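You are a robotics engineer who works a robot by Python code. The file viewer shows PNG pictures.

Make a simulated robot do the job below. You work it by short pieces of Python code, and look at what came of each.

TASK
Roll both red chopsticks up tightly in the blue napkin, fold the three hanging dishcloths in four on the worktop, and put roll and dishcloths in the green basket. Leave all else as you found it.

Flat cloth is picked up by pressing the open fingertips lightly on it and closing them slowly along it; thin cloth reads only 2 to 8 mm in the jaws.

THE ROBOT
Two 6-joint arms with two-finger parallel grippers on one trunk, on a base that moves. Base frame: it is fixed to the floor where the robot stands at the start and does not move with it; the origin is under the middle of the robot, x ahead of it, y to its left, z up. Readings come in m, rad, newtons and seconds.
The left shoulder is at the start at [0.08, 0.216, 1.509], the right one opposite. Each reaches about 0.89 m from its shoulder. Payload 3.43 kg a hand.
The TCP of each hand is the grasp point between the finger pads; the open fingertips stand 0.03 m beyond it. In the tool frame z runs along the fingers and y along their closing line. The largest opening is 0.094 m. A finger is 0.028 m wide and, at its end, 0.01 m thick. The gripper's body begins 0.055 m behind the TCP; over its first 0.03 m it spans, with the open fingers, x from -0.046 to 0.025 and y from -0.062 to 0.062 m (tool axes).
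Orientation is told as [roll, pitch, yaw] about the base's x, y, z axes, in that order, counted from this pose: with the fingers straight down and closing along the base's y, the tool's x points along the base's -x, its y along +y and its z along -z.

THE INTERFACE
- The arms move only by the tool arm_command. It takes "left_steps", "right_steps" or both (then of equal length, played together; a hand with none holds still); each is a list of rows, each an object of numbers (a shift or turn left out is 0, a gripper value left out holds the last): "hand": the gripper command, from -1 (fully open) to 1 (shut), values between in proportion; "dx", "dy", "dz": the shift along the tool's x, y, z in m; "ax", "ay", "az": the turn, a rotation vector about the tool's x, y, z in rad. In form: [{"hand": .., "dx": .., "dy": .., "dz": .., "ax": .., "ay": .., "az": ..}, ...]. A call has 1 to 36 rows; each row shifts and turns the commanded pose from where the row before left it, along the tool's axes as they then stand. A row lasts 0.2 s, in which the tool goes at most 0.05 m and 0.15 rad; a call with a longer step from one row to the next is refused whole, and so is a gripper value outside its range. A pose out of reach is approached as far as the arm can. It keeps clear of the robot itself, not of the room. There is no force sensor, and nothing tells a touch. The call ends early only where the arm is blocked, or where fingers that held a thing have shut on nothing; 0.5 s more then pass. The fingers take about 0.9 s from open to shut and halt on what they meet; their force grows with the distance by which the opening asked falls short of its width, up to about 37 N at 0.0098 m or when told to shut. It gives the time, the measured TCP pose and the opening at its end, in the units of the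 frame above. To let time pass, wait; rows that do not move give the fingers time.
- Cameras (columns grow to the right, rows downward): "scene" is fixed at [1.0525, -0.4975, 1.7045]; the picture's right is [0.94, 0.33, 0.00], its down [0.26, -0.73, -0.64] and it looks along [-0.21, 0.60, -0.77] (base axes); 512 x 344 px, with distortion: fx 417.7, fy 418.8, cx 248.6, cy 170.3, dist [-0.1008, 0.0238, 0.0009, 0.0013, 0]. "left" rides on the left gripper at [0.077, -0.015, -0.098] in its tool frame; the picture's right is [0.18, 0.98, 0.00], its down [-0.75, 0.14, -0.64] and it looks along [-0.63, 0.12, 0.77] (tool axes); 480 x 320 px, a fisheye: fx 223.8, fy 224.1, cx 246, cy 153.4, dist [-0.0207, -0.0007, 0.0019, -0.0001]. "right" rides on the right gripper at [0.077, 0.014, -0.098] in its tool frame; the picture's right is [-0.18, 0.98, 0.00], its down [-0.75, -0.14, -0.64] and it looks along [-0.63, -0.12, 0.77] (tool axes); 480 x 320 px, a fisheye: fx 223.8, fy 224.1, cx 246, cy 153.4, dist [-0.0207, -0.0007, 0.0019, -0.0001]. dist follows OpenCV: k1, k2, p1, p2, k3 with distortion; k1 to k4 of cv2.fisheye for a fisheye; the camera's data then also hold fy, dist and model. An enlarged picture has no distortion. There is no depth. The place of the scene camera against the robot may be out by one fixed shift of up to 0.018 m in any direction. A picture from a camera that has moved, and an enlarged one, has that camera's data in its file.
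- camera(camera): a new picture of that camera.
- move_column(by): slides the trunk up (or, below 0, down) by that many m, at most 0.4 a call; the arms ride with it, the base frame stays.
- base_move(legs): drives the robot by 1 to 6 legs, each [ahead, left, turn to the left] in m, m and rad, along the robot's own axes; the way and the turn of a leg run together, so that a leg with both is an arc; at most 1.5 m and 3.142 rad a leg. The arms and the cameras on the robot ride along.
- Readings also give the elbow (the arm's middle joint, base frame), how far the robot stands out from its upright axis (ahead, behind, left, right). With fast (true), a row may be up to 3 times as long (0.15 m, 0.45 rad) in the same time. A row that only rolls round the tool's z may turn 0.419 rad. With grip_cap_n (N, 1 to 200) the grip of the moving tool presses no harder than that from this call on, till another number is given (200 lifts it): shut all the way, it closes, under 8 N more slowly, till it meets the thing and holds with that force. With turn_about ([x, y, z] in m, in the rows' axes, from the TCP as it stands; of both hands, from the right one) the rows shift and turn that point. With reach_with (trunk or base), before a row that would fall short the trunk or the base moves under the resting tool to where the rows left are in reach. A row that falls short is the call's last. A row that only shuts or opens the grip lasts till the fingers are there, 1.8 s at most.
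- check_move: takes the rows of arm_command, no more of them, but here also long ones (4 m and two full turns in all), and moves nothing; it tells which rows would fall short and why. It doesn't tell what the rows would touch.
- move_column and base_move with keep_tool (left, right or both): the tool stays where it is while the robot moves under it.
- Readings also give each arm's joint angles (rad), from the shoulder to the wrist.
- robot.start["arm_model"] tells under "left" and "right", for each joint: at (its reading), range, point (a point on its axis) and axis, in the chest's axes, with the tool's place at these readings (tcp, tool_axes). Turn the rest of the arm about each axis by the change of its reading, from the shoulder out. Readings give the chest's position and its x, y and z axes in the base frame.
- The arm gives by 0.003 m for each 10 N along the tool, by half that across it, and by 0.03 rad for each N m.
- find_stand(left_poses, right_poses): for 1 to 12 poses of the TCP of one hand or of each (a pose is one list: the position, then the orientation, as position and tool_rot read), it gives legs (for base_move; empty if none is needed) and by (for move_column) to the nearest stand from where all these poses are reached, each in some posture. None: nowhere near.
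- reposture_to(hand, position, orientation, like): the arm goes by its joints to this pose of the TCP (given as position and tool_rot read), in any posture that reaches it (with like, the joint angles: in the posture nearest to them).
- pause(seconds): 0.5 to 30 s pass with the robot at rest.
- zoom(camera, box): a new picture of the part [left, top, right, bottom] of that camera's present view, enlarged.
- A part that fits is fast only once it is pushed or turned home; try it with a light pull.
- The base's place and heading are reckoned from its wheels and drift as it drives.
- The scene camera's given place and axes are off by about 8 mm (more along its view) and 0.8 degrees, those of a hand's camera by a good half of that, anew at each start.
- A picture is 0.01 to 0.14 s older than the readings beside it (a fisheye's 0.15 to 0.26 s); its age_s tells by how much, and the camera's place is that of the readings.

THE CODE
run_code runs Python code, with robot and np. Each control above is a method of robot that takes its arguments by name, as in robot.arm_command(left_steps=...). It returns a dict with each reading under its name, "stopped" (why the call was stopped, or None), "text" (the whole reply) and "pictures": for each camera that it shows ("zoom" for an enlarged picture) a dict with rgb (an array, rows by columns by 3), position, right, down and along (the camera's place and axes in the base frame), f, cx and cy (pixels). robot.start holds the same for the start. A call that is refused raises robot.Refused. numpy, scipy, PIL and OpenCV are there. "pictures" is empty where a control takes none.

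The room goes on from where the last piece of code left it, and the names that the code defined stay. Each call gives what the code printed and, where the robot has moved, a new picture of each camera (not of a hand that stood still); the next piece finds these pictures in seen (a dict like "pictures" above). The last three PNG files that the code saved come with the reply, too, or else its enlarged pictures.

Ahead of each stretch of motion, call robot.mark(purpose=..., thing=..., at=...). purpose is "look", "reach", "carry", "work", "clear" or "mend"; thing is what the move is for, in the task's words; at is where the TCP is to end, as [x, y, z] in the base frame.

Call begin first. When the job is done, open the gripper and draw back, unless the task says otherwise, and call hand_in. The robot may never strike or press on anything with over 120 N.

Request:
begin()

```text
The code runs in /workdir/runs/start0.
time: 0.0
left_position: [0.4736, 0.3074, 1.0201]
left_tool_rot: [-0.002, 0.002, 0.0]
left_finger_gap: 0.0941
left_joint angles: [0.229, 0.154, 0.0, 1.752, 0.0, -1.906, -0.229]
left_elbow: [0.1701, 0.237, 1.156]
right_position: [0.5162, -0.1291, 1.0696]
right_tool_rot: [0.0, -0.002, 0.0]
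right_finger_gap: 0.0941
right_joint angles: [-0.195, 0.297, 0.0, 1.716, 0.0, -2.011, 0.195]
right_elbow: [0.218, -0.188, 1.173]
trunk travel left (down, up): [-0.84, 0.0]
robot x, y, heading: [0.0045, -0.0012, -0.004]
stands out: [0.56, 0.33, 0.37, 0.3]
chest position: [0.0003, 0.0001, 1.5084]
chest axes: [[1.0, 0.0, -0.0002], [0.0, 1.0, 0.0], [0.0002, 0.0, 1.0]]
at 0 s; pictures: scene, right, left
```

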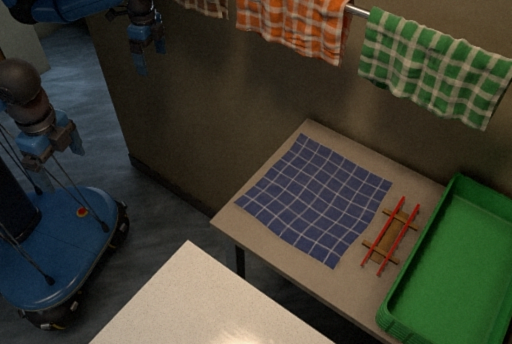

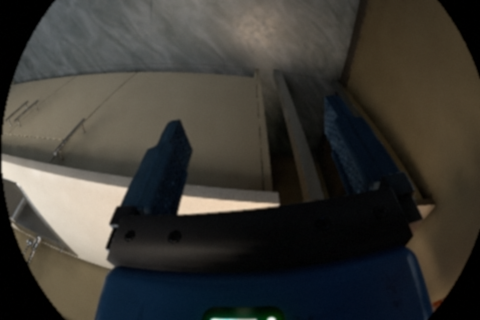

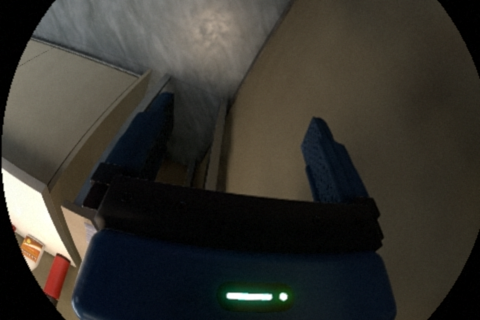

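```python
import json, os
print({k:(v if k not in ('pictures',) else list(v.keys())) for k,v in robot.start.items()})
for k,p in robot.start['pictures'].items():
    print(k,{a:(b if a!='rgb' else b.shape) for a,b in p.items()})
from PIL import Image
im=Image.fromarray(robot.start['pictures']['scene']['rgb']).resize((1536,1032),Image.LANCZOS); im.save('s.png')
print(os.listdir('.'))
```

```text
{'stopped': None, 'text': 'time: 0.0\nleft_position: [0.4736, 0.3074, 1.0201]\nleft_tool_rot: [-0.002, 0.002, 0.0]\nleft_finger_gap: 0.0941\nleft_joint angles: [0.229, 0.154, 0.0, 1.752, 0.0, -1.906, -0.229]\nleft_elbow: [0.1701, 0.237, 1.156]\nright_position: [0.5162, -0.1291, 1.0696]\nright_tool_rot: [0.0, -0.002, 0.0]\nright_finger_gap: 0.0941\nright_joint angles: [-0.195, 0.297, 0.0, 1.716, 0.0, -2.011, 0.195]\nright_elbow: [0.218, -0.188, 1.173]\ntrunk travel left (down, up): [-0.84, 0.0]\nrobot x, y, heading: [0.0045, -0.0012, -0.004]\nstands out: [0.56, 0.33, 0.37, 0.3]\nchest position: [0.0003, 0.0001, 1.5084]\nchest axes: [[1.0, 0.0, -0.0002], [0.0, 1.0, 0.0], [0.0002, 0.0, 1.0]]', 'time': 0.0, 'left_position': [0.4736, 0.3074, 1.0201], 'left_tool_rot': [-0.002, 0.002, 0.0], 'left_finger_gap': 0.0941, 'left_joint angles': [0.229, 0.154, 0.0, 1.752, 0.0, -1.906, -0.229], 'left_elbow': [0.1701, 0.237, 1.156], 'right_position': [0.5162, -0.1291, 1.0696], 'right_tool_rot': [0.0, -0.002, 0.0], 'right_finger_gap': 0.0941, 'right_joint angles': [-0.195, 0.297, 0.0, 1.716, 0.0, -2.011, 0.195], 'right_elbow': [0.218, -0.188, 1.173], 'trunk travel left (down, up)': [-0.84, 0.0], 'robot x, y, heading': [0.0045, -0.0012, -0.004], 'stands out': [0.56, 0.33, 0.37, 0.3], 'chest position': [0.0003, 0.0001, 1.5084], 'chest axes': [[1.0, 0.0, -0.0002], [0.0, 1.0, 0.0], [0.0002, 0.0, 1.0]],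 'pictures': ['scene', 'right', 'left'], 'arm_model': {'left': {'at': [0.22934, 0.15376, 0.0, 1.75144, 0.0007, -1.9066, -0.22864], 'range': [[-1.8675, 1.8675], [-1.15192, 2.16421], [0.0, 0.0], [0.03491, 2.56563], [-2.86234, 2.86234], [-2.00713, 2.00713], [-3.00197, 3.00197]], 'point': [[0.0797, 0.2156, 0.1021], [0.0797, 0.2156, 0.0002], [0.0959, 0.2194, -0.1072], [0.1694, 0.2365, -0.3522], [0.2747, 0.2611, -0.3538], [0.4733, 0.3075, -0.2829], [0.4733, 0.3074, -0.3529]], 'axis': [[-0.0002, 0.0, 1.0], [0.2274, -0.9738, 0.0], [0.0, 0.0, 0.0], [0.2274, -0.9738, 0.0], [-0.9198, -0.2148, -0.3284], [0.2272, -0.9739, 0.0006], [0.001, 0.0009, 1.0]], 'slides': [False, False, False, False, False, False, False], 'tcp': [0.4731, 0.3073, -0.4879], 'tool_axes': [[-1.0, -0.0005, 0.001], [-0.0005, 1.0, -0.0009], [-0.001, -0.0009, -1.0]]}, 'right': {'at': [-0.19583, 0.29601, 0.0, 1.71601, 0.0, -2.0101, 0.19618], 'range': [[-1.8675, 1.8675], [-1.15192, 2.16421], [0.0, 0.0], [0.03491, 2.56563], [-2.86234, 2.86234], [-2.00713, 2.00713], [-3.00197, 3.00197]], 'point': [[0.0797, -0.2157, 0.1021], [0.0797, -0.2157, 0.0002], [0.1108, -0.2095, -0.1038], [0.2182, -0.1882, -0.3356], [0.3238, -0.1673, -0.3257], [0.5153, -0.1293, -0.2334], [0.5155, -0.1293, -0.3034]], 'axis': [[0.0002, 0.0, -1.0], [0.1945, -0.9809, 0.0], [0.0, 0.0, 0.0], [0.1945, -0.9809, 0.0], [0.8868, 0.1759, 0.4273], [0.1945, -0.9809, 0.0001], [0.0021, 0.0004, -1.0]], 'slides': [False, False, False, False, False, False, False], 'tcp': [0.5158, -0.1292, -0.4384], 'tool_axes': [[-1.0, 0.0004, -0.0021], [0.0004, 1.0, 0.0004], [0.0021, 0.0004, -1.0]]}}}
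scene {'position': array([ 1.0525, -0.4975,  1.7045]), 'right': array([0.9423, 0.3349, 0.    ]), 'down': array([ 0.2582, -0.7265, -0.6368]), 'along': array([-0.2133,  0.6001, -0.771 ]), 'f': 417.7, 'cx': 248.6, 'cy': 170.3, 'fy': 418.8, 'dist': array([-0.1008,  0.0238,  0.0009,  0.0013,  0.    ]), 'model': 'radial', 'age_s': 0.035, 'rgb': (344, 512, 3)}
right {'position': array([ 0.4398, -0.1148,  1.1676]), 'right': array([1.841e-01, 9.829e-01, 5.000e-04]), 'down': array([ 0.7528, -0.1413,  0.6429]), 'along': array([ 0.632 , -0.1179, -0.766 ]), 'f': 223.8, 'cx': 246.0, 'cy': 153.4, 'fy': 224.1, 'dist': array([-0.0207, -0.0007,  0.0019, -0.0001]), 'model': 'fisheye', 'age_s': 0.233, 'rgb': (320, 480, 3)}
left {'position': array([0.397 , 0.2928, 1.1179]), 'right': array([-1.851e-01,  9.827e-01, -4.000e-04]), 'down': array([0.7547, 0.1423, 0.6405]), 'along': array([ 0.6294,  0.1183, -0.7679]), 'f': 223.8, 'cx': 246.0, 'cy': 153.4, 'fy': 224.1, 'dist': array([-0.0207, -0.0007,  0.0019, -0.0001]), 'model': 'fisheye', 'age_s': 0.186, 'rgb': (320, 480, 3)}
['now.json', '.link', '.new', '.mark', 's.png', '.shown', 'printed.txt', 'pics']
at 0 s; pictures: s.png
```

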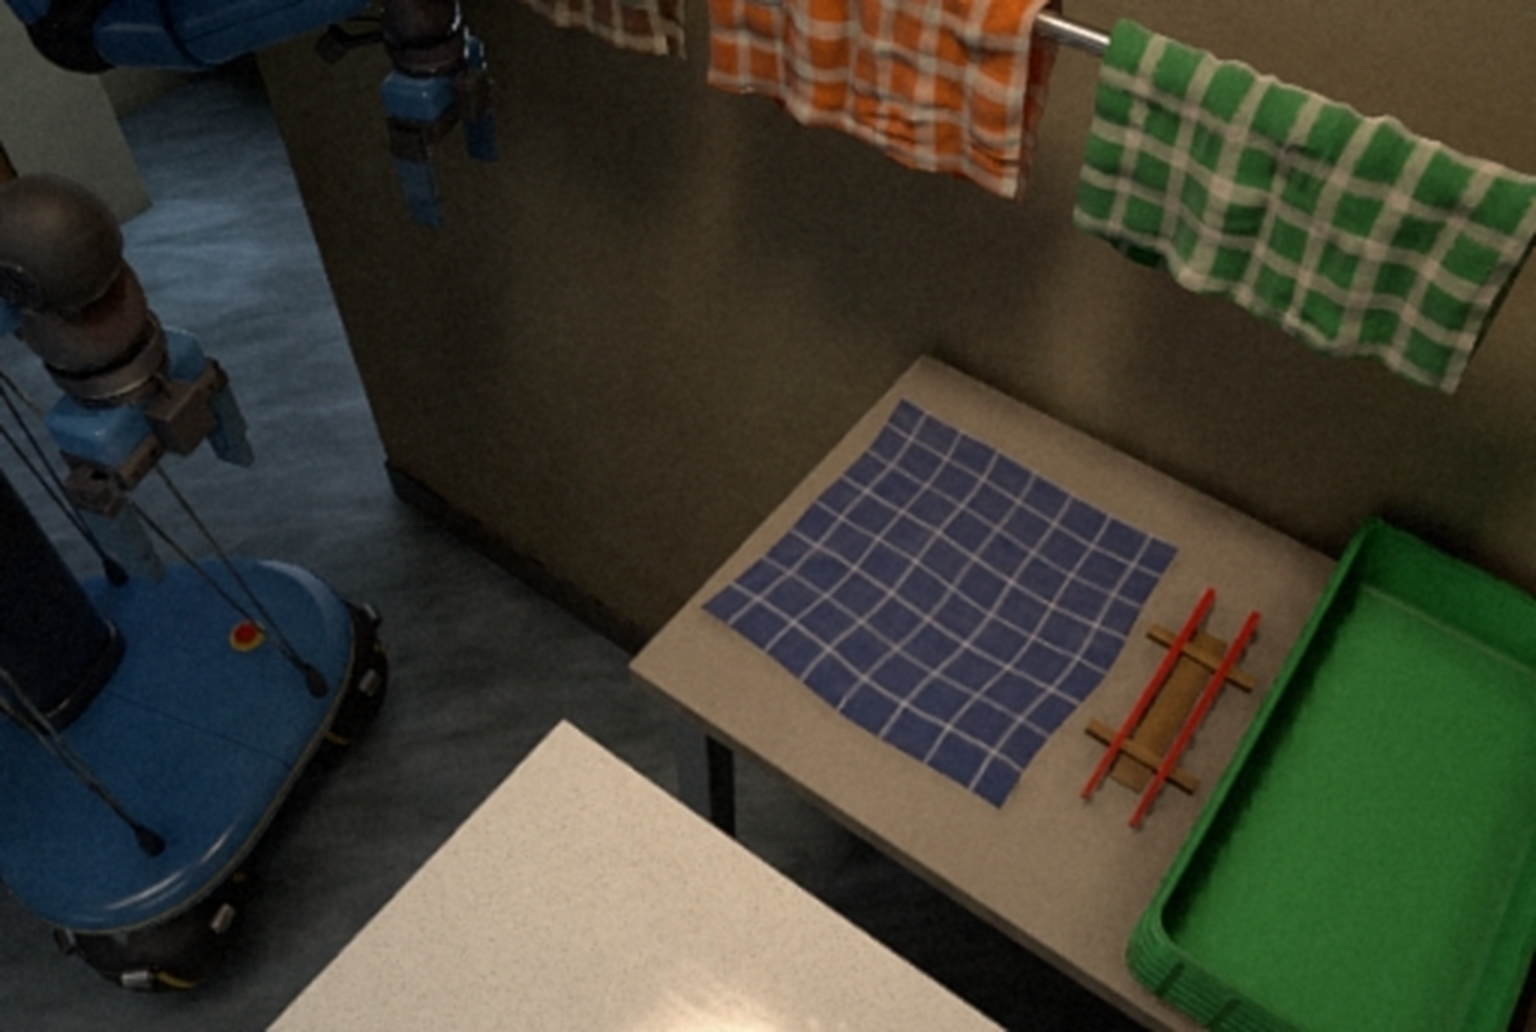

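```python
import cv2
from scipy.spatial.transform import Rotation as Rot
def ray(p,u,v):
    K=np.array([[p['f'],0,p['cx']],[0,p.get('fy',p['f']),p['cy']],[0,0,1.]])
    pt=np.array([[[u,v]]],float)
    m=p.get('model')
    if m=='fisheye':
        x=(u-p['cx'])/p['f']; y=(v-p['cy'])/p['fy']; td=np.hypot(x,y); k=p['dist']; th=td
        for i in range(20):
            th=td/(1+k[0]*th**2+k[1]*th**4+k[2]*th**6+k[3]*th**8)
        d=np.array([np.sin(th)*x/max(td,1e-9),np.sin(th)*y/max(td,1e-9),np.cos(th)])
    else:
        if m is not None and 'dist' in p:
            n=cv2.undistortPoints(pt,K,np.array(p['dist']))[0,0]
        else: n=[(u-p['cx'])/p['f'],(v-p['cy'])/p.get('fy',p['f'])]
        d=np.array([n[0],n[1],1.])
    w=d[0]*np.array(p['right'])+d[1]*np.array(p['down'])+d[2]*np.array(p['along'])
    return w/np.linalg.norm(w)
def onz(p,u,v,z):
    r=ray(p,u,v); o=np.array(p['position']); return o+r*(z-o[2])/r[2]
def onplane(p,u,v,P,n):
    r=ray(p,u,v); o=np.array(p['position']); n=np.array(n); return o+r*((np.array(P)-o)@n)/(r@n)
def proj(p,X):
    d=np.array(X,float)-p['position']; c=np.array([d@p['right'],d@p['down'],d@p['along']])
    m=p.get('model')
    if m=='fisheye':
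        r=np.hypot(c[0],c[1]); th=np.arctan2(r,c[2]); k=p['dist']; td=th*(1+k[0]*th**2+k[1]*th**4+k[2]*th**6+k[3]*th**8)
        return np.array([p['cx']+p['f']*td*c[0]/r,p['cy']+p['fy']*td*c[1]/r])
    x,y=c[0]/c[2],c[1]/c[2]
    if m is not None and 'dist' in p:
        k=p['dist']; r2=x*x+y*y; s=1+k[0]*r2+k[1]*r2*r2+k[4]*r2**3
        x,y=x*s+2*k[2]*x*y+k[3]*(r2+2*x*x), y*s+k[2]*(r2+2*y*y)+2*k[3]*x*y
    return np.array([p['cx']+p['f']*x,p['cy']+p.get('fy',p['f'])*y])
def tri(obs):
    A=np.zeros((3,3));b=np.zeros(3)
    for p,u,v in obs:
        r=ray(p,u,v);M=np.eye(3)-np.outer(r,r);A+=M;b+=M@np.array(p['position'])
    X=np.linalg.solve(A,b)
    return X,[round(float(np.linalg.norm(np.cross(X-p['position'],ray(p,u,v)))),4) for p,u,v in obs]
def big(p,name,s=3,gain=1.0):
    a=np.clip(p['rgb'].astype(float)*gain,0,255).astype(np.uint8)
    Image.fromarray(a).resize((a.shape[1]*s,a.shape[0]*s),Image.LANCZOS).save(name)
np.set_printoptions(precision=4,suppress=True)
P0=robot.start['pictures']
big(P0['left'],'l.png',3,1.5);big(P0['right'],'r.png',3,1.5)
S=P0['scene']
for n,(u,v) in dict(floor1=(392,492),floor2=(640,650)).items(): print(n,onz(S,u/3,v/3,0))
for z in (0.7,0.75,0.8,0.85,0.9):
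    print(z,[onz(S,u/3,v/3,z)[:2] for u,v in [(630,666),(922,355),(1150,1025),(564,719),(268,1028),(1000,1028)]])
```

```text
floor1 [-0.0351  0.6572  0.    ]
floor2 [0.517  0.4973 0.    ]
0.7 [array([0.7349, 0.0689]), array([0.8891, 0.574 ]), array([ 1.2523, -0.1046]), array([ 0.7   , -0.0046]), array([ 0.5943, -0.3435]), array([ 1.1393, -0.1449])]
0.75 [array([0.7507, 0.0407]), array([0.8972, 0.5206]), array([ 1.2423, -0.1242]), array([ 0.7175, -0.0291]), array([ 0.6171, -0.3512]), array([ 1.135 , -0.1624])]
0.8 [array([0.7665, 0.0125]), array([0.9053, 0.4673]), array([ 1.2324, -0.1437]), array([ 0.7351, -0.0536]), array([ 0.6399, -0.3588]), array([ 1.1307, -0.18  ])]
0.85 [array([ 0.7823, -0.0157]), array([0.9135, 0.414 ]), array([ 1.2224, -0.1633]), array([ 0.7526, -0.0782]), array([ 0.6627, -0.3665]), array([ 1.1264, -0.1975])]
0.9 [array([ 0.7981, -0.0439]), array([0.9216, 0.3606]), array([ 1.2125, -0.1829]), array([ 0.7702, -0.1027]), array([ 0.6855, -0.3742]), array([ 1.122 , -0.2151])]
at 0 s; pictures: l.png, r.png
```

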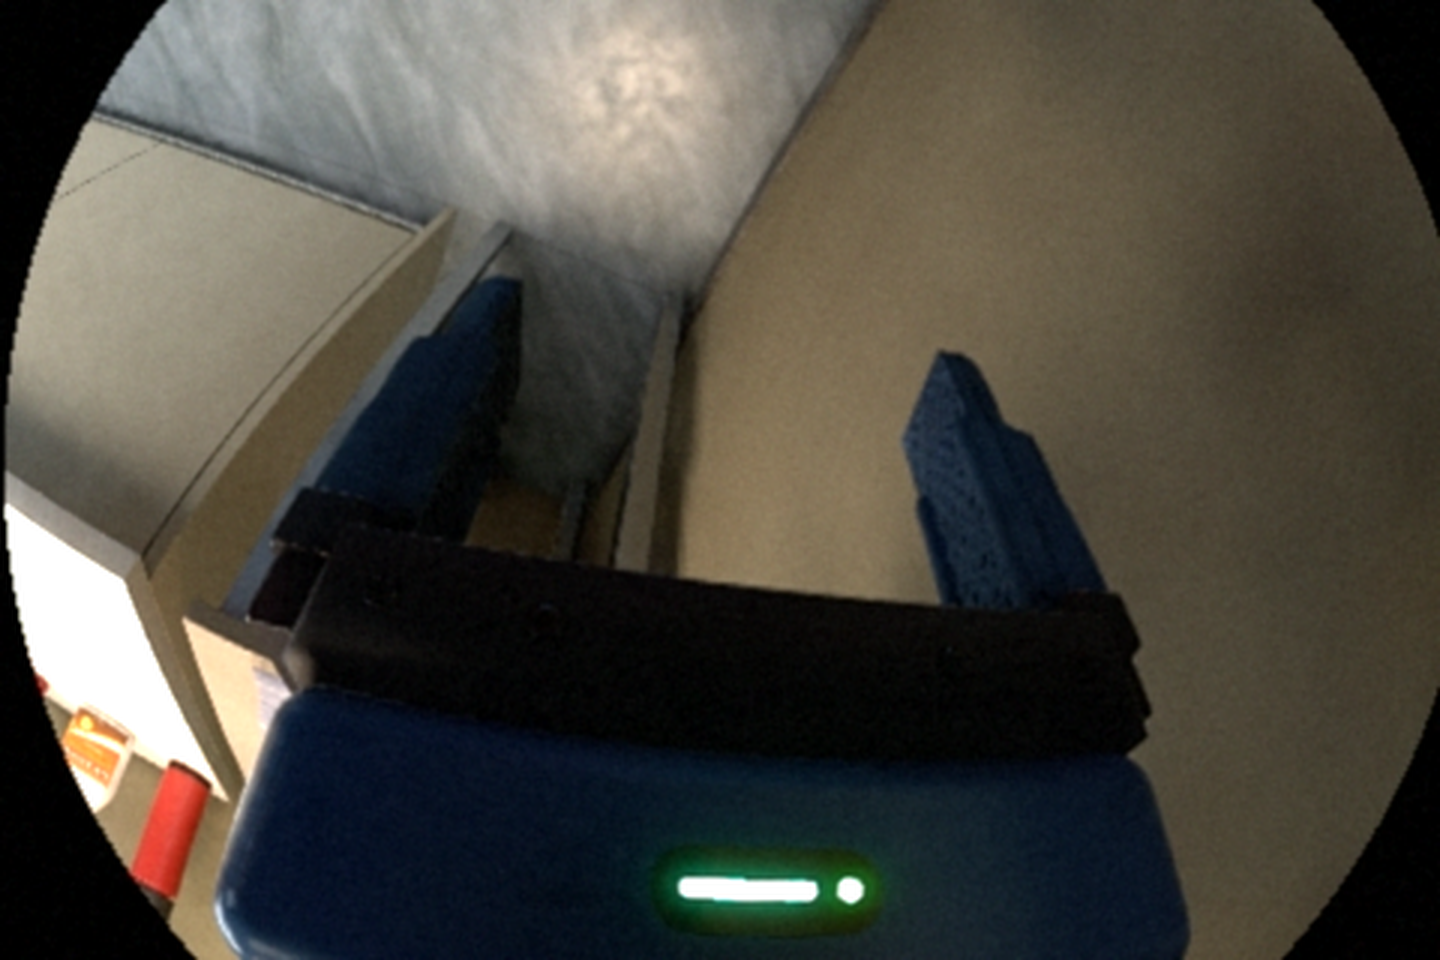

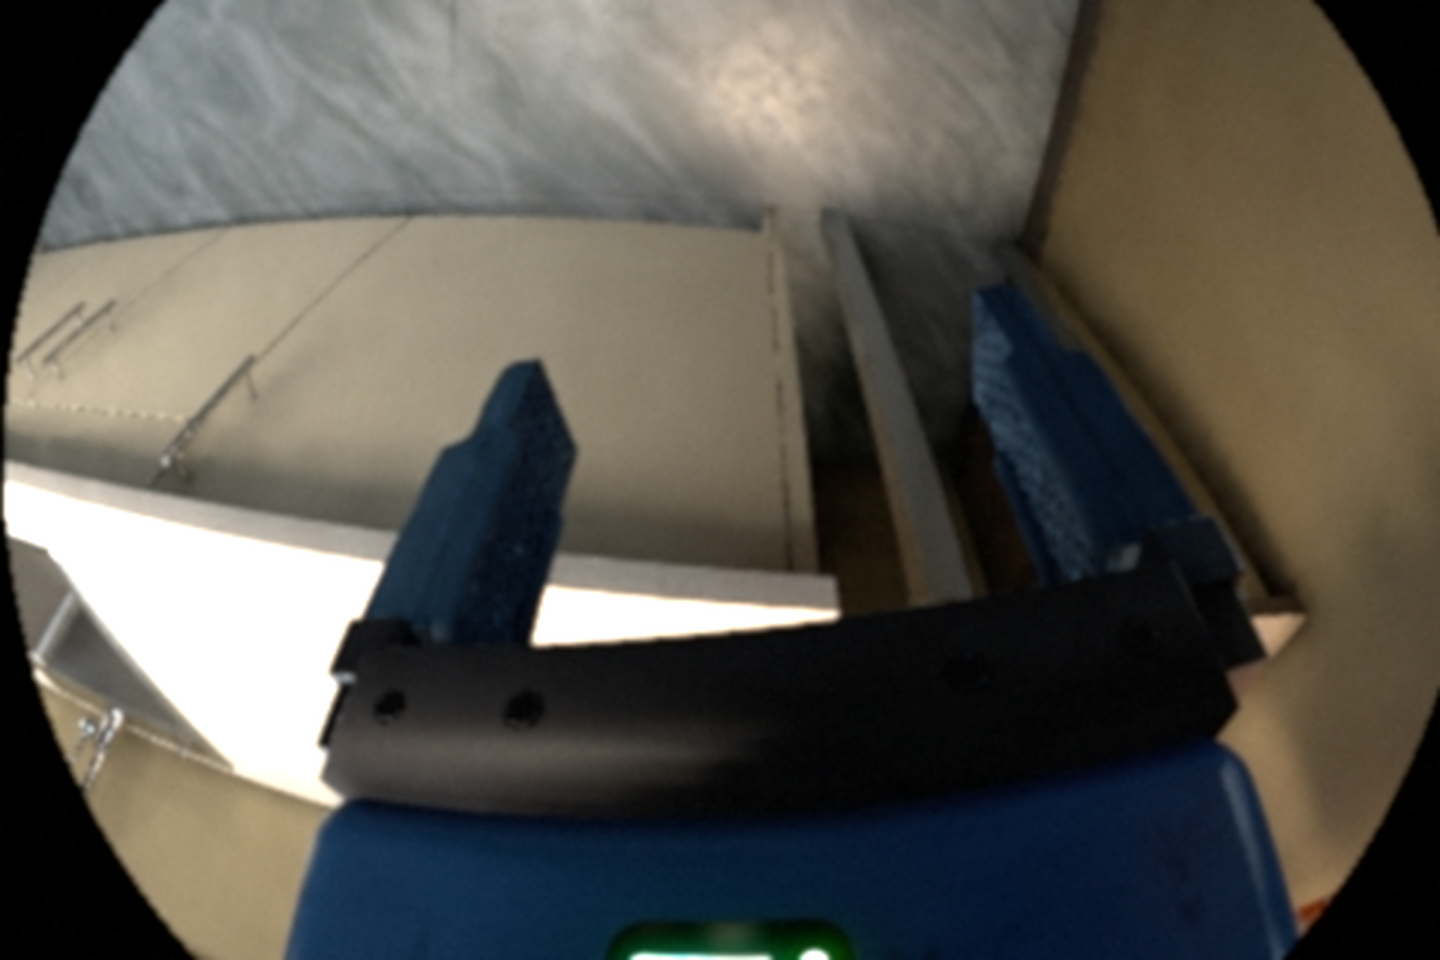

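```python
L=P0['left'];R=P0['right']
print('counter',tri([(S,564/3,719/3),(R,838/3,612/3),(L,128/3,578/3)]))
print('counter',tri([(R,838/3,612/3),(L,128/3,578/3)]))
print('table near',tri([(S,630/3,666/3),(L,185/3,618/3)]))
print('table far',tri([(S,922/3,355/3),(R,1305/3,615/3)]))
z1=robot.zoom(camera='scene',box=[160,0,360,134])['pictures']['zoom']
z2=robot.zoom(camera='scene',box=[312,0,512,134])['pictures']['zoom']
z3=robot.zoom(camera='scene',box=[220,120,440,290])['pictures']['zoom']
print({a:(b if a!='rgb' else b.shape) for a,b in z1.items()})
```

```text
counter (array([ 0.7745, -0.1131,  0.9142]), [0.0032, 0.0052, 0.0063])
counter (array([ 0.776 , -0.1157,  0.9124]), [0.0054, 0.0054])
table near (array([ 0.7992, -0.055 ,  0.9131]), [0.0047, 0.0047])
table far (array([0.926 , 0.3338, 0.9219]), [0.0025, 0.0025])
{'position': array([ 1.0525, -0.4975,  1.7045]), 'right': array([0.9423, 0.3349, 0.    ]), 'down': array([ 0.2582, -0.7265, -0.6368]), 'along': array([-0.2133,  0.6001, -0.771 ]), 'f': 1044.8, 'cx': 226.9, 'cy': 435.7, 'age_s': 0.035, 'rgb': (346, 512, 3)}
at 0 s; pictures: 002_zoom.png, 003_zoom.png, 004_zoom.png
```

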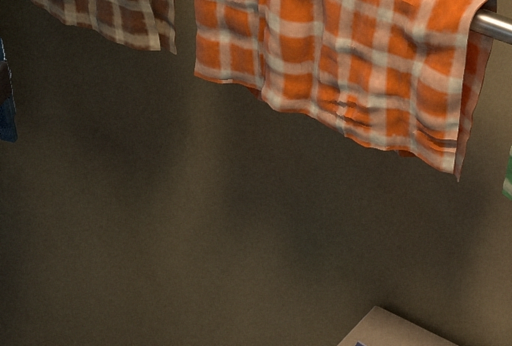

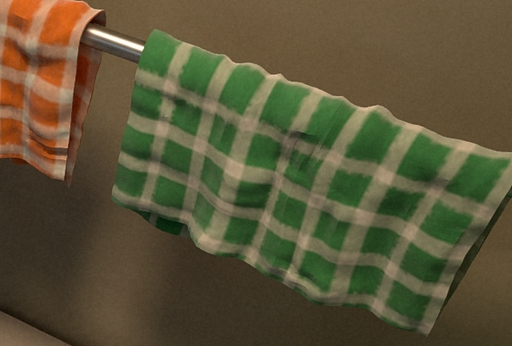

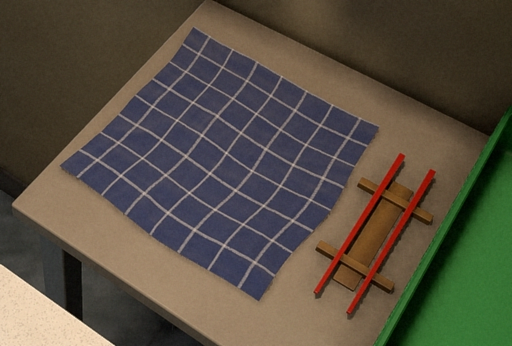

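```python
H=0.915
pts=dict(tn=(630,666),tf=(922,355),te=(1150,1025),cc=(564,719),c1=(268,1028),c2=(1000,1028),n1=(702,608),n2=(903,399),n3=(1178,549),n4=(1002,808),tw=(1335,560))
W={k:onz(S,u/3,v/3,H) for k,(u,v) in pts.items()}
for k in W: print(k,W[k])
def ang(a,b): d=W[b]-W[a]; return np.degrees(np.arctan2(d[1],d[0])),np.linalg.norm(d)
for a,b in [('tn','tf'),('tn','te'),('cc','c1'),('cc','c2'),('tf','tw'),('n1','n2'),('n2','n3'),('n4','n3'),('n1','n4')]: print(a,b,ang(a,b))
TH=np.radians(-18.0)
U=np.array([np.cos(TH),np.sin(TH),0]);V=np.array([-np.sin(TH),np.cos(TH),0]);Z=np.array([0,0,1.])
def rm(X): return np.array([X@U,X@V,X[2]])
def bs(u,v,z): return u*U+v*V+z*Z
for k in W: print(k,rm(W[k]))
print('floor',rm(onz(S,392/3,492/3,0)),rm(onz(S,640/3,650/3,0)))
def projN(p,X):
    d=X-p['position']; c=np.stack([d@p['right'],d@p['down'],d@p['along']],-1)
    m=p.get('model')
    if m=='fisheye':
        r=np.hypot(c[...,0],c[...,1])+1e-12; th=np.arctan2(r,c[...,2]); k=p['dist']; td=th*(1+k[0]*th**2+k[1]*th**4+k[2]*th**6+k[3]*th**8)
        return p['cx']+p['f']*td*c[...,0]/r,p['cy']+p['fy']*td*c[...,1]/r
    x,y=c[...,0]/c[...,2],c[...,1]/c[...,2]
    if m is not None and 'dist' in p:
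        k=p['dist']; r2=x*x+y*y; s=1+k[0]*r2+k[1]*r2*r2+k[4]*r2**3
        x,y=x*s+2*k[2]*x*y+k[3]*(r2+2*x*x), y*s+k[2]*(r2+2*y*y)+2*k[3]*x*y
    return p['cx']+p['f']*x,p['cy']+p.get('fy',p['f'])*y
def top(p,name,u0,u1,v0,v1,z=None,res=0.001,gain=1.3,grid=0.05):
    # picture: up = +u, left = +v
    z=H if z is None else z
    us=np.arange(u1,u0,-res);vs=np.arange(v1,v0,-res)
    UU,VV=np.meshgrid(us,vs,indexing='ij')
    X=UU[...,None]*U+VV[...,None]*V+z*Z
    a,b=projN(p,X)
    im=cv2.remap(p['rgb'],a.astype(np.float32),b.astype(np.float32),cv2.INTER_CUBIC)
    im=np.clip(im*float(gain),0,255).astype(np.uint8)
    if grid:
        for u in np.arange(np.ceil(u0/grid)*grid,u1,grid):
            r=int(round((u1-u)/res)); cv2.putText(im,'%.2f'%u,(0,r+4),0,0.4,(255,255,0),1)
            for v in np.arange(np.ceil(v0/grid)*grid,v1,grid):
                c=int(round((v1-v)/res)); cv2.drawMarker(im,(c,r),(0,255,255),cv2.MARKER_CROSS,5,1)
        for v in np.arange(np.ceil(v0/grid)*grid,v1,grid):
            c=int(round((v1-v)/res)); cv2.putText(im,'%.2f'%v,(c-14,12),0,0.4,(255,255,0),1)
    if name: Image.fromarray(im).save(name)
    return im
top(S,'t.png',0.6,1.55,-0.25,0.75);
```

```text
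tn [ 0.8029 -0.0523  0.915 ]
tf [0.924  0.3446 0.915 ]
te [ 1.2095 -0.1887  0.915 ]
cc [ 0.7754 -0.1101  0.915 ]
c1 [ 0.6924 -0.3765  0.915 ]
c2 [ 1.1207 -0.2204  0.915 ]
n1 [0.8347 0.0148 0.915 ]
n2 [0.9221 0.2842 0.915 ]
n3 [1.1754 0.1963 0.915 ]
n4 [ 1.0889 -0.0733  0.915 ]
tw [1.2995 0.2282 0.915 ]
tn tf (np.float64(73.02837552401874), np.float64(0.4150321390009937))
tn te (np.float64(-18.544298152576044), np.float64(0.4288947709654174))
cc c1 (np.float64(-107.31489972410363), np.float64(0.2790479571338904))
cc c2 (np.float64(-17.71038918725586), np.float64(0.36251220646726645))
tf tw (np.float64(-17.22516448119619), np.float64(0.39309660434340626))
n1 n2 (np.float64(72.01334076275866), np.float64(0.2832563082769718))
n2 n3 (np.float64(-19.132280950676655), np.float64(0.26807236979298277))
n4 n3 (np.float64(72.20361394824572), np.float64(0.28313734640587257))
n1 n4 (np.float64(-19.102612151599356), np.float64(0.2690100754872876))
tn [0.7798 0.1984 0.915 ]
tf [0.7723 0.6133 0.915 ]
te [1.2086 0.1943 0.915 ]
cc [0.7715 0.1349 0.915 ]
c1 [ 0.7748 -0.1441  0.915 ]
c2 [1.134  0.1368 0.915 ]
n1 [0.7893 0.272  0.915 ]
n2 [0.7892 0.5552 0.915 ]
n3 [1.0572 0.5499 0.915 ]
n4 [1.0582 0.2668 0.915 ]
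tw [1.1654 0.6186 0.915 ]
floor [-0.2365  0.6142  0.    ] [0.3381 0.6327 0.    ]
at 0 s; pictures: t.png
```

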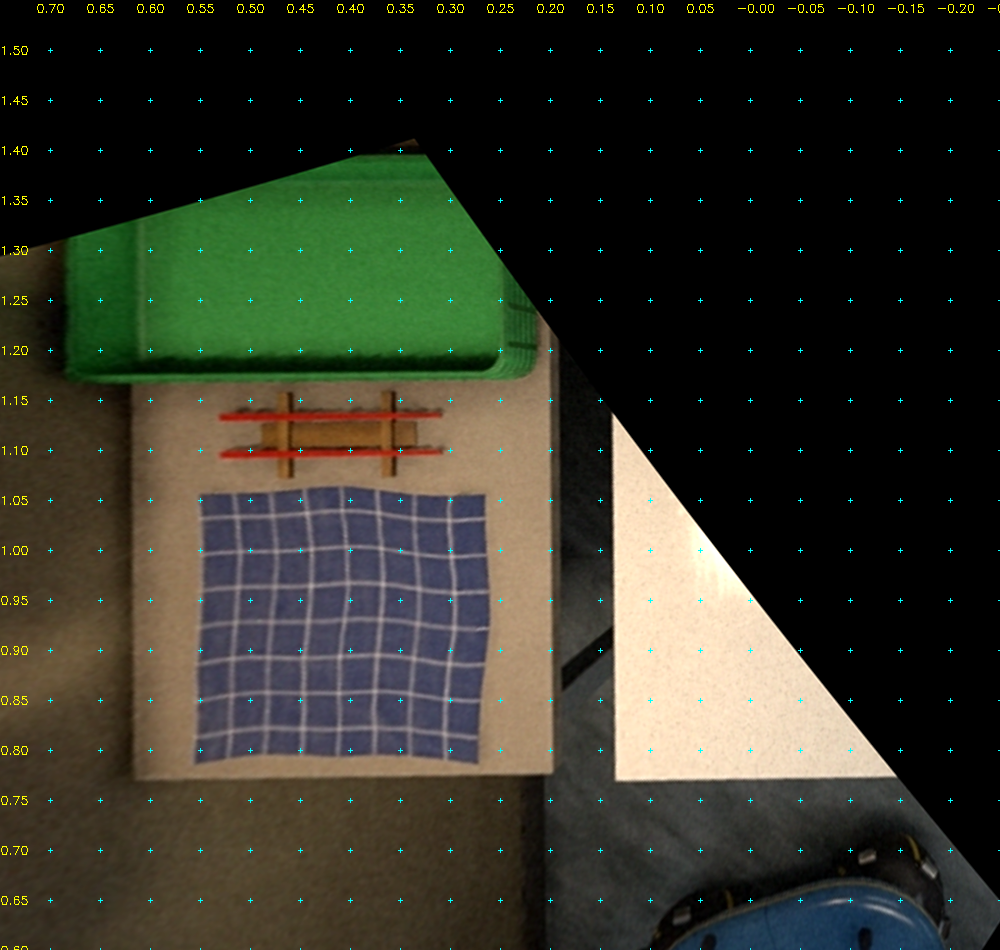

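```python
za=robot.zoom(camera='scene',box=[348,190,433,280])['pictures']['zoom']
zb=robot.zoom(camera='scene',box=[228,160,313,230])['pictures']['zoom']
zc=robot.zoom(camera='scene',box=[350,0,440,100])['pictures']['zoom']
big(za,'a.png',2,1.4);big(zb,'b.png',2,1.4);big(zc,'c.png',2,1.4)
for v in (0.50,0.53,0.56,0.59):
    print(v,[rm(onplane(S,a/3,b/3,bs(0,v,0),V)) for a,b in [(1118,20),(1075,215),(1452,388),(1536,180),(1016,196),(708,82),(668,52),(1075,35)]])
```

```text
0.5 [array([0.9221, 0.5   , 1.3469]), array([0.9237, 0.5   , 1.2109]), array([1.1721, 0.5   , 1.2074]), array([1.1573, 0.5   , 1.3458]), array([0.881 , 0.5   , 1.2062]), array([0.6204, 0.5   , 1.1928]), array([0.5818, 0.5   , 1.2044]), array([0.8986, 0.5   , 1.329 ])]
0.53 [array([0.9114, 0.53  , 1.3304]), array([0.913 , 0.53  , 1.1881]), array([1.1729, 0.53  , 1.1844]), array([1.1574, 0.53  , 1.3292]), array([0.8684, 0.53  , 1.1831]), array([0.5956, 0.53  , 1.1691]), array([0.5553, 0.53  , 1.1812]), array([0.8867, 0.53  , 1.3116])]
0.56 [array([0.9006, 0.56  , 1.3138]), array([0.9023, 0.56  , 1.1652]), array([1.1737, 0.56  , 1.1614]), array([1.1576, 0.56  , 1.3126]), array([0.8557, 0.56  , 1.16  ]), array([0.5709, 0.56  , 1.1454]), array([0.5288, 0.56  , 1.158 ]), array([0.8748, 0.56  , 1.2942])]
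0.59 [array([0.8898, 0.59  , 1.2973]), array([0.8916, 0.59  , 1.1423]), array([1.1745, 0.59  , 1.1384]), array([1.1577, 0.59  , 1.296 ]), array([0.843, 0.59 , 1.137]), array([0.5461, 0.59  , 1.1217]), array([0.5022, 0.59  , 1.1349]), array([0.863 , 0.59  , 1.2768])]
at 0 s; pictures: a.png, b.png, c.png
```

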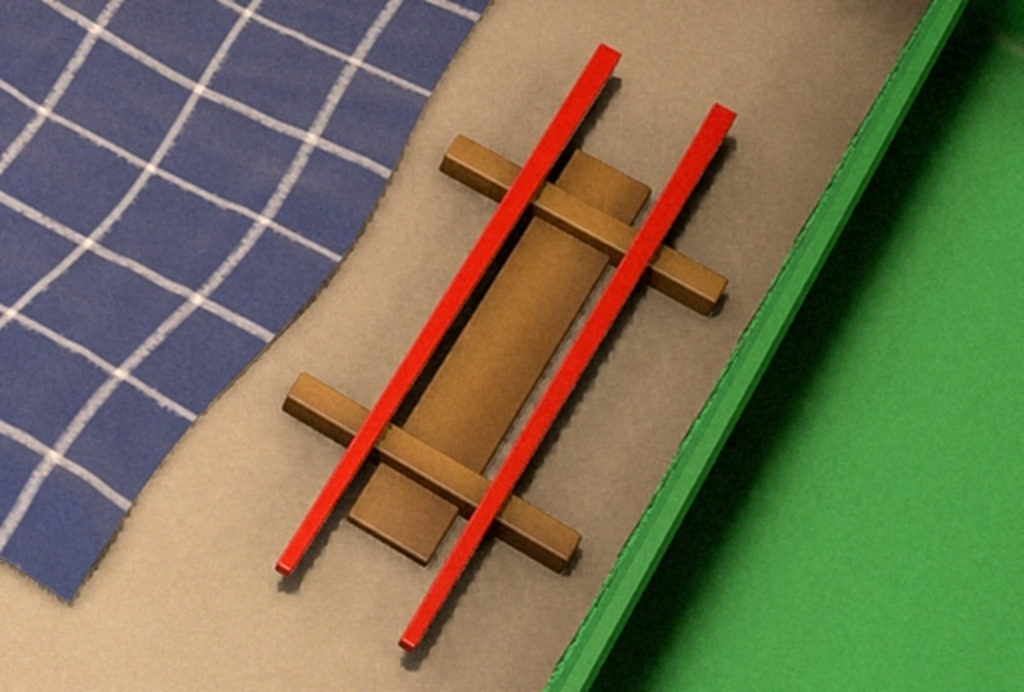

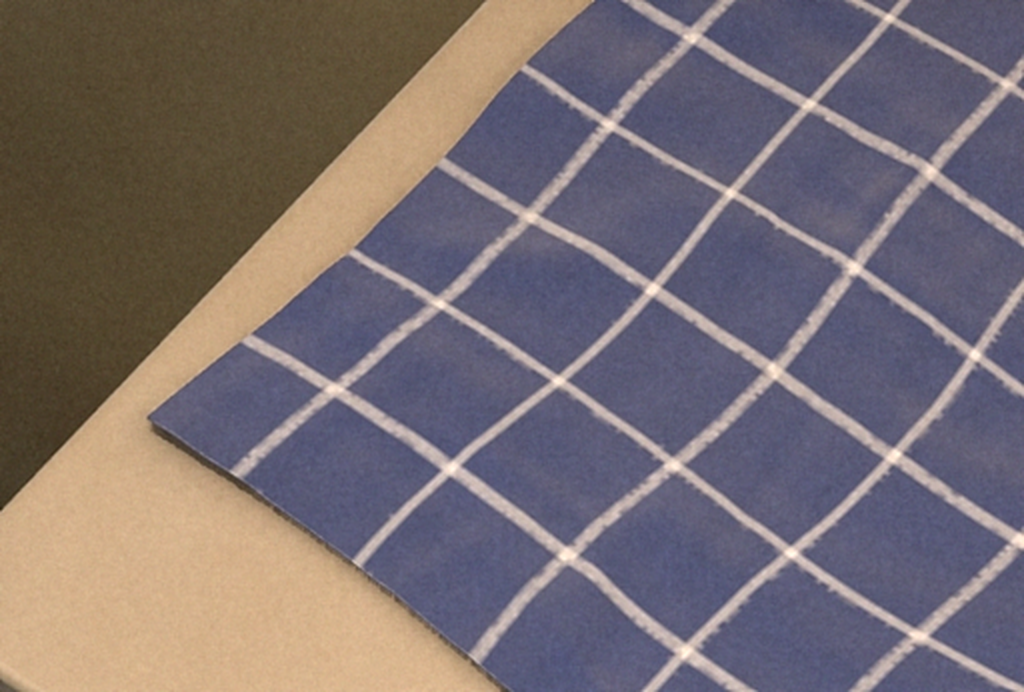

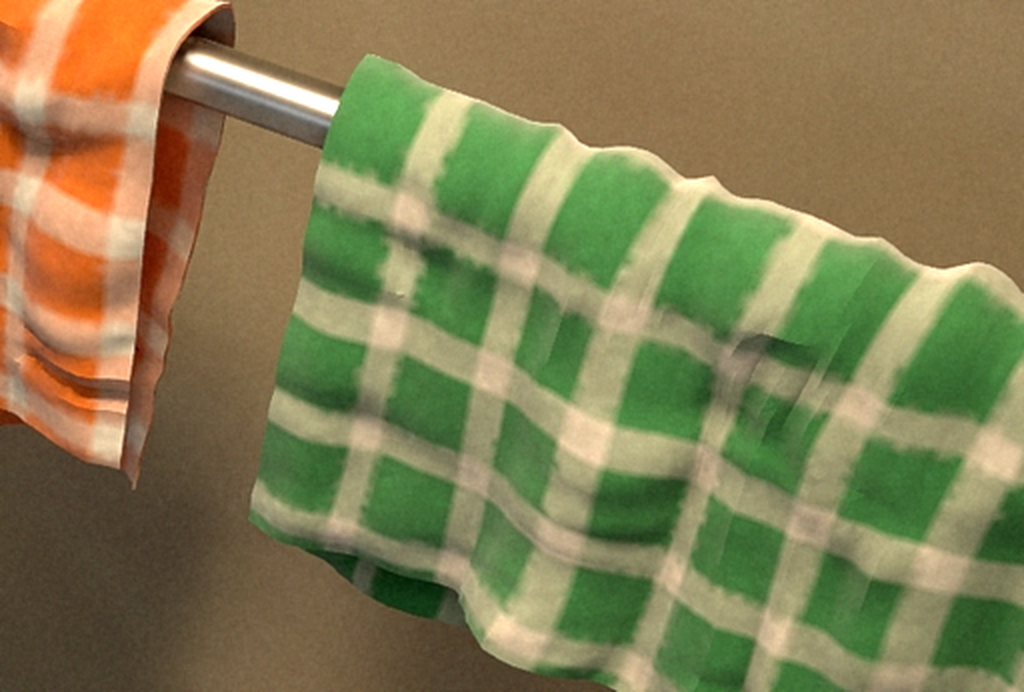

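```python
from scipy.optimize import least_squares
AM=robot.start['arm_model']
R0=np.diag([-1.,1,-1])
def rpy2R(r): return Rot.from_euler('xyz',r).as_matrix()@R0
def R2rpy(Rm): return Rot.from_matrix(Rm@R0.T).as_euler('xyz')
def fk(h,q,allp=False):
    m=AM[h]; Rm=np.eye(3); t=np.zeros(3); P=[]
    for i in range(7):
        a=np.array(m['axis'][i]); p=np.array(m['point'][i]); P.append(Rm@p+t)
        if np.linalg.norm(a)<0.5: continue
        Ri=Rot.from_rotvec(a/np.linalg.norm(a)*(q[i]-m['at'][i])).as_matrix()
        t=Rm@(p-Ri@p)+t; Rm=Rm@Ri
    pos=Rm@np.array(m['tcp'])+t; Rt=Rm@np.array(m['tool_axes']).T
    return (pos,Rt,P) if allp else (pos,Rt)
IDX=[0,1,3,4,5,6]
def ik(h,pos,Rt,chest,head,q0=None):
    Rc=Rot.from_euler('z',head).as_matrix(); p=Rc.T@(pos-chest); Rr=Rc.T@Rt
    q0=np.array(AM[h]['at'] if q0 is None else q0,float); rg=np.array(AM[h]['range'])[IDX]
    def f(x):
        q=np.zeros(7);q[IDX]=x; a,b=fk(h,q)
        return np.r_[a-p,0.2*Rot.from_matrix(b@Rr.T).as_rotvec()]
    s=least_squares(f,np.clip(q0[IDX],rg[:,0]+1e-3,rg[:,1]-1e-3),bounds=(rg[:,0],rg[:,1]))
    q=np.zeros(7);q[IDX]=s.x
    P=[Rc@x+chest for x in fk(h,q,True)[2]]
    return q,float(np.linalg.norm(s.fun)),P
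def RM(zd,xd):
    # tool axes from room-frame directions: z along fingers, x towards the camera side
    z=bs(*zd); z=z/np.linalg.norm(z); x=bs(*xd); x=x-z*(x@z); x/=np.linalg.norm(x)
    return np.stack([x,np.cross(z,x),z],1)
for h in AM:
    P=np.array(AM[h]['point']); print(np.linalg.norm(P[3]-P[1]),np.linalg.norm(P[5]-P[3]),np.linalg.norm(np.array(AM[h]['tcp'])-P[5]))
zf=robot.zoom(camera='right',box=[100,90,240,230])['pictures']['zoom']
zg=robot.zoom(camera='right',box=[290,70,430,210])['pictures']['zoom']
zh=robot.zoom(camera='scene',box=[0,50,150,200])['pictures']['zoom']
big(zf,'a.png',1,2.5);big(zg,'b.png',1,2.5);big(zh,'c.png',2,2.5)
# base outline
for a,b in [(385,660),(372,608),(335,740),(220,925),(130,985),(60,940),(250,560),(330,585)]:
    print(onz(S,a/3,b/3,0.10),onz(S,a/3,b/3,0.25))
```

```text
0.3642370931138123 0.3196853140198968 0.20500019512185838
0.3642803041615069 0.3196599130325853 0.20500063414536066
[0.1878 0.2895 0.1   ] [0.2687 0.2159 0.25  ]
[0.1194 0.3676 0.1   ] [0.2066 0.2867 0.25  ]
[0.1873 0.1421 0.1   ] [0.2682 0.0823 0.25  ]
[ 0.1856 -0.1578  0.1   ] [ 0.2666 -0.1896  0.25  ]
[ 0.1184 -0.2712  0.1   ] [ 0.2058 -0.2923  0.25  ]
[-0.0091 -0.2562  0.1   ] [ 0.0901 -0.2788  0.25  ]
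[-0.1213  0.3821  0.1   ] [-0.0116  0.2999  0.25  ]
[0.0319 0.3836 0.1   ] [0.1273 0.3013 0.25  ]
at 0 s; pictures: a.png, b.png, c.png
```

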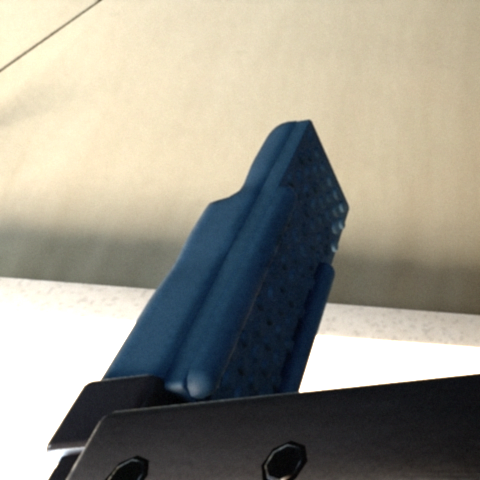

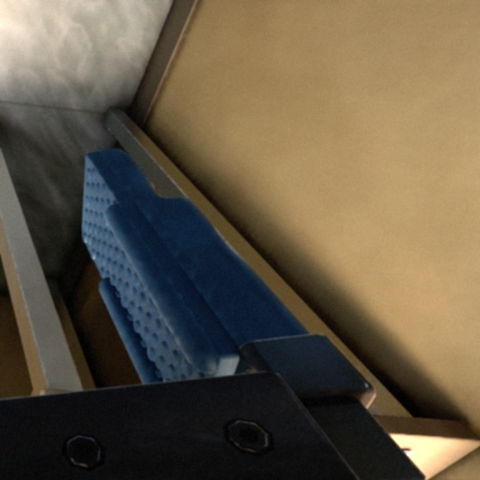

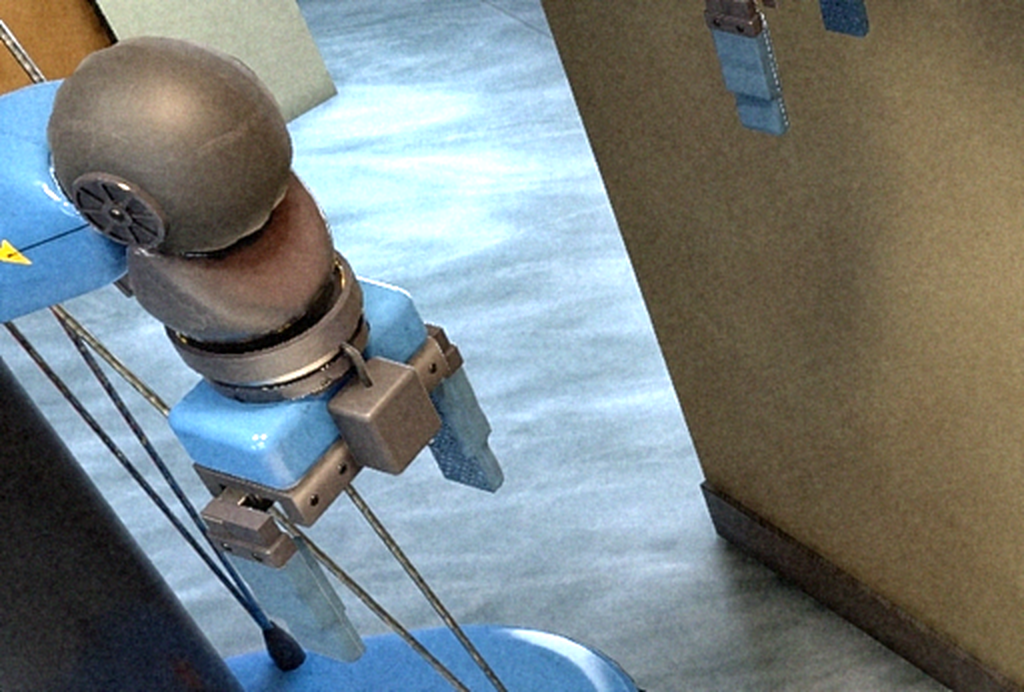

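```python
st=robot.start
Rt=rpy2R(st['right_tool_rot']); pt=np.array(st['right_position'])
for p,pts_,y in ((zf,[(310,120),(349,208),(290,186),(333,265)],-0.047),(zg,[(85,153),(83,238),(105,210),(99,283)],0.047)):
    for a,b in pts_:
        X=onplane(p,a,b,pt+Rt[:,1]*y,Rt[:,1]); print(Rt.T@(X-pt))
def test(base,head,cz,items):
    chest=bs(base[0],base[1],cz); hd=TH+np.radians(head); q={}
    for h,n,p,Rr in items:
        qq,e,P=ik(h,bs(*p),Rr,chest,hd,q.get(h)); q[h]=qq
        print(h,n,'err %.3f'%e,qq[IDX].round(2),'elbow',rm(P[3]).round(2),'wrist',rm(P[5]).round(2))
items=[('left','pick',(1.135,0.42,0.955),RM((0.3,0,-1),(0,-1,0))),
('left','pickv',(1.135,0.42,0.955),RM((0,0,-1),(0,-1,0))),
('left','place',(0.86,0.23,0.945),RM((0,0,-1),(-1,0,0))),
('left','pinch',(0.98,0.28,0.945),RM((0,0,-1),(-1,0,0))),
('right','pinch',(0.82,0.28,0.945),RM((0,0,-1),(-1,0,0))),
('right','twirl',(0.74,0.25,0.925),RM((1,0,0),(0,1,0))),
('right','twirl',(0.74,0.38,0.925),RM((1,0,0),(0,1,0)))]
for base,head,cz in (((0.42,0.2),0,1.3),((0.42,0.2),-25,1.3),((0.40,0.15),-25,1.25)):
    print(base,head,cz); test(base,head,cz,items)
```

```text
[ 0.0059 -0.047   0.0359]
[-0.0236 -0.047   0.036 ]
[ 0.0029 -0.047   0.0119]
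[-0.0239 -0.047   0.0132]
[0.0206 0.047  0.0081]
[-0.0021  0.047   0.0058]
[ 0.0148  0.047  -0.0079]
[-0.0055  0.047  -0.0083]
(0.42, 0.2) 0 1.3
left pick err 0.000 [ 0.01  0.74  1.25  0.   -1.7   1.56] elbow [0.77 0.42 1.06] wrist [1.08 0.42 1.15]
left pickv err 0.000 [ 0.01  0.96  0.85  0.   -1.81  1.56] elbow [0.82 0.42 1.12] wrist [1.13 0.42 1.16]
left place err 0.055 [-0.48  0.16  2.08  0.   -2.01  0.48] elbow [0.58 0.37 0.95] wrist [0.83 0.25 1.12]
left pinch err 0.032 [-0.28  0.47  1.66  0.   -2.01  0.28] elbow [0.69 0.36 0.99] wrist [0.97 0.28 1.13]
right pinch err 0.050 [-0.75  0.26  1.95  0.   -2.01  0.75] elbow [0.59 0.07 0.96] wrist [0.8  0.26 1.12]
right twirl err 0.010 [-1.44 -0.24  1.91 -1.53 -1.44  3.  ] elbow [ 0.49 -0.07  0.94] wrist [0.54 0.25 0.93]
right twirl err 0.012 [-1.48  0.11  1.56 -1.53 -1.48  3.  ] elbow [0.51 0.06 0.94] wrist [0.54 0.38 0.94]
(0.42, 0.2) -25 1.3
left pick err 0.000 [ 0.55  0.52  1.64  0.04 -1.88  1.47] elbow [0.79 0.39 1.  ] wrist [1.08 0.42 1.15]
left pickv err 0.013 [ 0.54  0.67  1.38 -0.   -2.01  1.47] elbow [0.84 0.39 1.04] wrist [1.13 0.42 1.15]
left place err 0.061 [-0.01 -0.14  2.41  0.   -2.01  0.44] elbow [0.57 0.37 0.94] wrist [0.81 0.25 1.11]
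left pinch err 0.055 [ 0.23  0.16  2.08  0.   -2.01  0.2 ] elbow [0.68 0.34 0.95] wrist [0.94 0.29 1.12]
right pinch err 0.024 [-1.07  0.55  1.55  0.   -2.01  0.64] elbow [0.58 0.1  1.01] wrist [0.81 0.28 1.14]
right twirl err 0.006 [-1.56 -0.13  1.8  -1.5  -1.13  3.  ] elbow [ 0.4  -0.04  0.94] wrist [0.54 0.25 0.93]
right twirl err 0.014 [-1.69  0.2   1.45 -1.5  -1.25  3.  ] elbow [0.43 0.07 0.95] wrist [0.53 0.38 0.94]
(0.4, 0.15) -25 1.25
left pick err 0.000 [ 0.64  0.66  1.57  0.06 -1.94  1.39] elbow [0.81 0.36 0.99] wrist [1.08 0.42 1.15]
left pickv err 0.024 [ 0.62  0.81  1.26 -0.   -2.01  1.38] elbow [0.85 0.37 1.03] wrist [1.14 0.42 1.15]
left place err 0.087 [ 0.17 -0.14  2.52  0.   -2.01  0.27] elbow [0.55 0.32 0.89] wrist [0.79 0.25 1.09]
left pinch err 0.080 [ 0.36  0.21  2.13 -0.   -2.01  0.08] elbow [0.67 0.3  0.9 ] wrist [0.93 0.28 1.1 ]
right pinch err 0.028 [-1.12  0.75  1.34  0.   -2.01  0.69] elbow [0.59 0.09 1.01] wrist [0.82 0.28 1.13]
right twirl err 0.000 [-1.57  0.02  1.78 -1.46 -1.15  2.89] elbow [ 0.4  -0.04  0.89] wrist [0.53 0.25 0.92]
right twirl err 0.002 [-1.68  0.36  1.33 -1.52 -1.25  3.  ] elbow [0.43 0.08 0.92] wrist [0.53 0.38 0.93]
at 0 s; pictures: none, as the robot has not moved
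```

```python
t=np.tan
def d2r(a): return np.radians(a)
items=[('left','pickA',(1.135,0.39,0.955),RM((0,-t(d2r(10)),-1),(0,1,0))),
('left','pickA2',(1.135,0.39,0.955),RM((0,-t(d2r(10)),-1),(0,-1,0))),
('left','place',(0.88,0.24,0.945),RM((t(d2r(10)),0,-1),(-1,0,0))),
('left','placeup',(0.88,0.24,1.0),RM((t(d2r(10)),0,-1),(-1,0,0))),
('left','pinch',(0.81,0.29,0.945),RM((t(d2r(10)),0,-1),(-1,0,0))),
('left','pinch',(0.80,0.22,0.98),RM((t(d2r(10)),0,-1),(-1,0,0))),
('right','pinch',(1.02,0.29,0.945),RM((0,0,-1),(-1,0,0))),
]
for base,head,cz in (((0.44,0.15),0,1.42),((0.42,0.2),0,1.38),((0.44,0.2),-8,1.45)):
    print(base,head,cz); test(base,head,cz,items)
print(robot.find_stand(left_poses=[list(bs(*p))+list(R2rpy(Rr)) for h,n,p,Rr in items if h=='left' and n!='pickA2'],right_poses=[list(bs(*p))+list(R2rpy(Rr)) for h,n,p,Rr in items if h=='right'])['text'])
```

```text
(0.44, 0.15) 0 1.42
left pickA err 0.000 [ 0.1   0.89  0.59  0.17 -1.5  -1.68] elbow [0.82 0.4  1.22] wrist [1.13 0.43 1.16]
left pickA2 err 0.628 [ 0.1   0.89  0.59  0.17 -1.5  -1.68] elbow [0.82 0.4  1.22] wrist [1.13 0.43 1.16]
left place err 0.000 [-0.37  0.01  1.96 -0.06 -1.8   0.35] elbow [0.56 0.35 1.06] wrist [0.84 0.24 1.15]
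left placeup err 0.000 [-0.37  0.07  2.08 -0.07 -1.98  0.34] elbow [0.58 0.34 1.06] wrist [0.84 0.24 1.2 ]
left pinch err 0.000 [-0.29 -0.22  2.18 -0.05 -1.8   0.27] elbow [0.48 0.38 1.06] wrist [0.77 0.29 1.15]
left pinch err 0.000 [-0.54 -0.13  2.22 -0.1  -1.94  0.5 ] elbow [0.51 0.37 1.06] wrist [0.76 0.22 1.18]
right pinch err 0.000 [-0.62  0.87  0.61  0.   -1.48  0.62] elbow [0.76 0.11 1.21] wrist [1.02 0.29 1.15]
(0.42, 0.2) 0 1.38
left pickA err 0.000 [ 0.02  0.97  0.57  0.17 -1.54 -1.59] elbow [0.82 0.42 1.2 ] wrist [1.13 0.43 1.16]
left pickA2 err 0.628 [ 0.02  0.97  0.57  0.17 -1.54 -1.59] elbow [0.82 0.42 1.2 ] wrist [1.13 0.43 1.16]
left place err 0.000 [-0.47  0.15  1.92 -0.08 -1.91  0.44] elbow [0.58 0.37 1.03] wrist [0.84 0.24 1.15]
left placeup err 0.013 [-0.47  0.18  2.04 -0.09 -2.01  0.42] elbow [0.59 0.37 1.03] wrist [0.84 0.24 1.19]
left pinch err 0.000 [-0.43 -0.07  2.18 -0.08 -1.95  0.39] elbow [0.51 0.41 1.02] wrist [0.77 0.29 1.15]
left pinch err 0.011 [-0.64  0.01  2.18 -0.12 -2.01  0.57] elbow [0.53 0.39 1.02] wrist [0.76 0.23 1.17]
right pinch err 0.000 [-0.53  0.79  0.89  0.   -1.68  0.53] elbow [0.74 0.13 1.15] wrist [1.02 0.29 1.15]
(0.44, 0.2) -8 1.45
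left pickA err 0.000 [ 0.18  0.74  0.8   0.17 -1.54 -1.62] elbow [0.82 0.41 1.21] wrist [1.13 0.43 1.16]
left pickA2 err 0.628 [ 0.18  0.74  0.8   0.17 -1.54 -1.62] elbow [0.82 0.41 1.21] wrist [1.13 0.43 1.16]
left place err 0.000 [-0.36 -0.04  1.91 -0.08 -1.72  0.48] elbow [0.57 0.39 1.09] wrist [0.84 0.24 1.15]
left placeup err 0.000 [-0.36  0.    2.05 -0.09 -1.9   0.47] elbow [0.58 0.38 1.09] wrist [0.84 0.24 1.2 ]
left pinch err 0.000 [-0.32 -0.28  2.14 -0.08 -1.7   0.45] elbow [0.49 0.43 1.09] wrist [0.77 0.29 1.15]
left pinch err 0.000 [-0.56 -0.16  2.15 -0.12 -1.85  0.66] elbow [0.53 0.42 1.09] wrist [0.76 0.22 1.18]
right pinch err 0.002 [-0.67  1.02  0.22  0.   -1.23  0.54] elbow [0.77 0.14 1.29] wrist [1.02 0.29 1.15]
legs: None
by: None
at 0 s; pictures: scene
```

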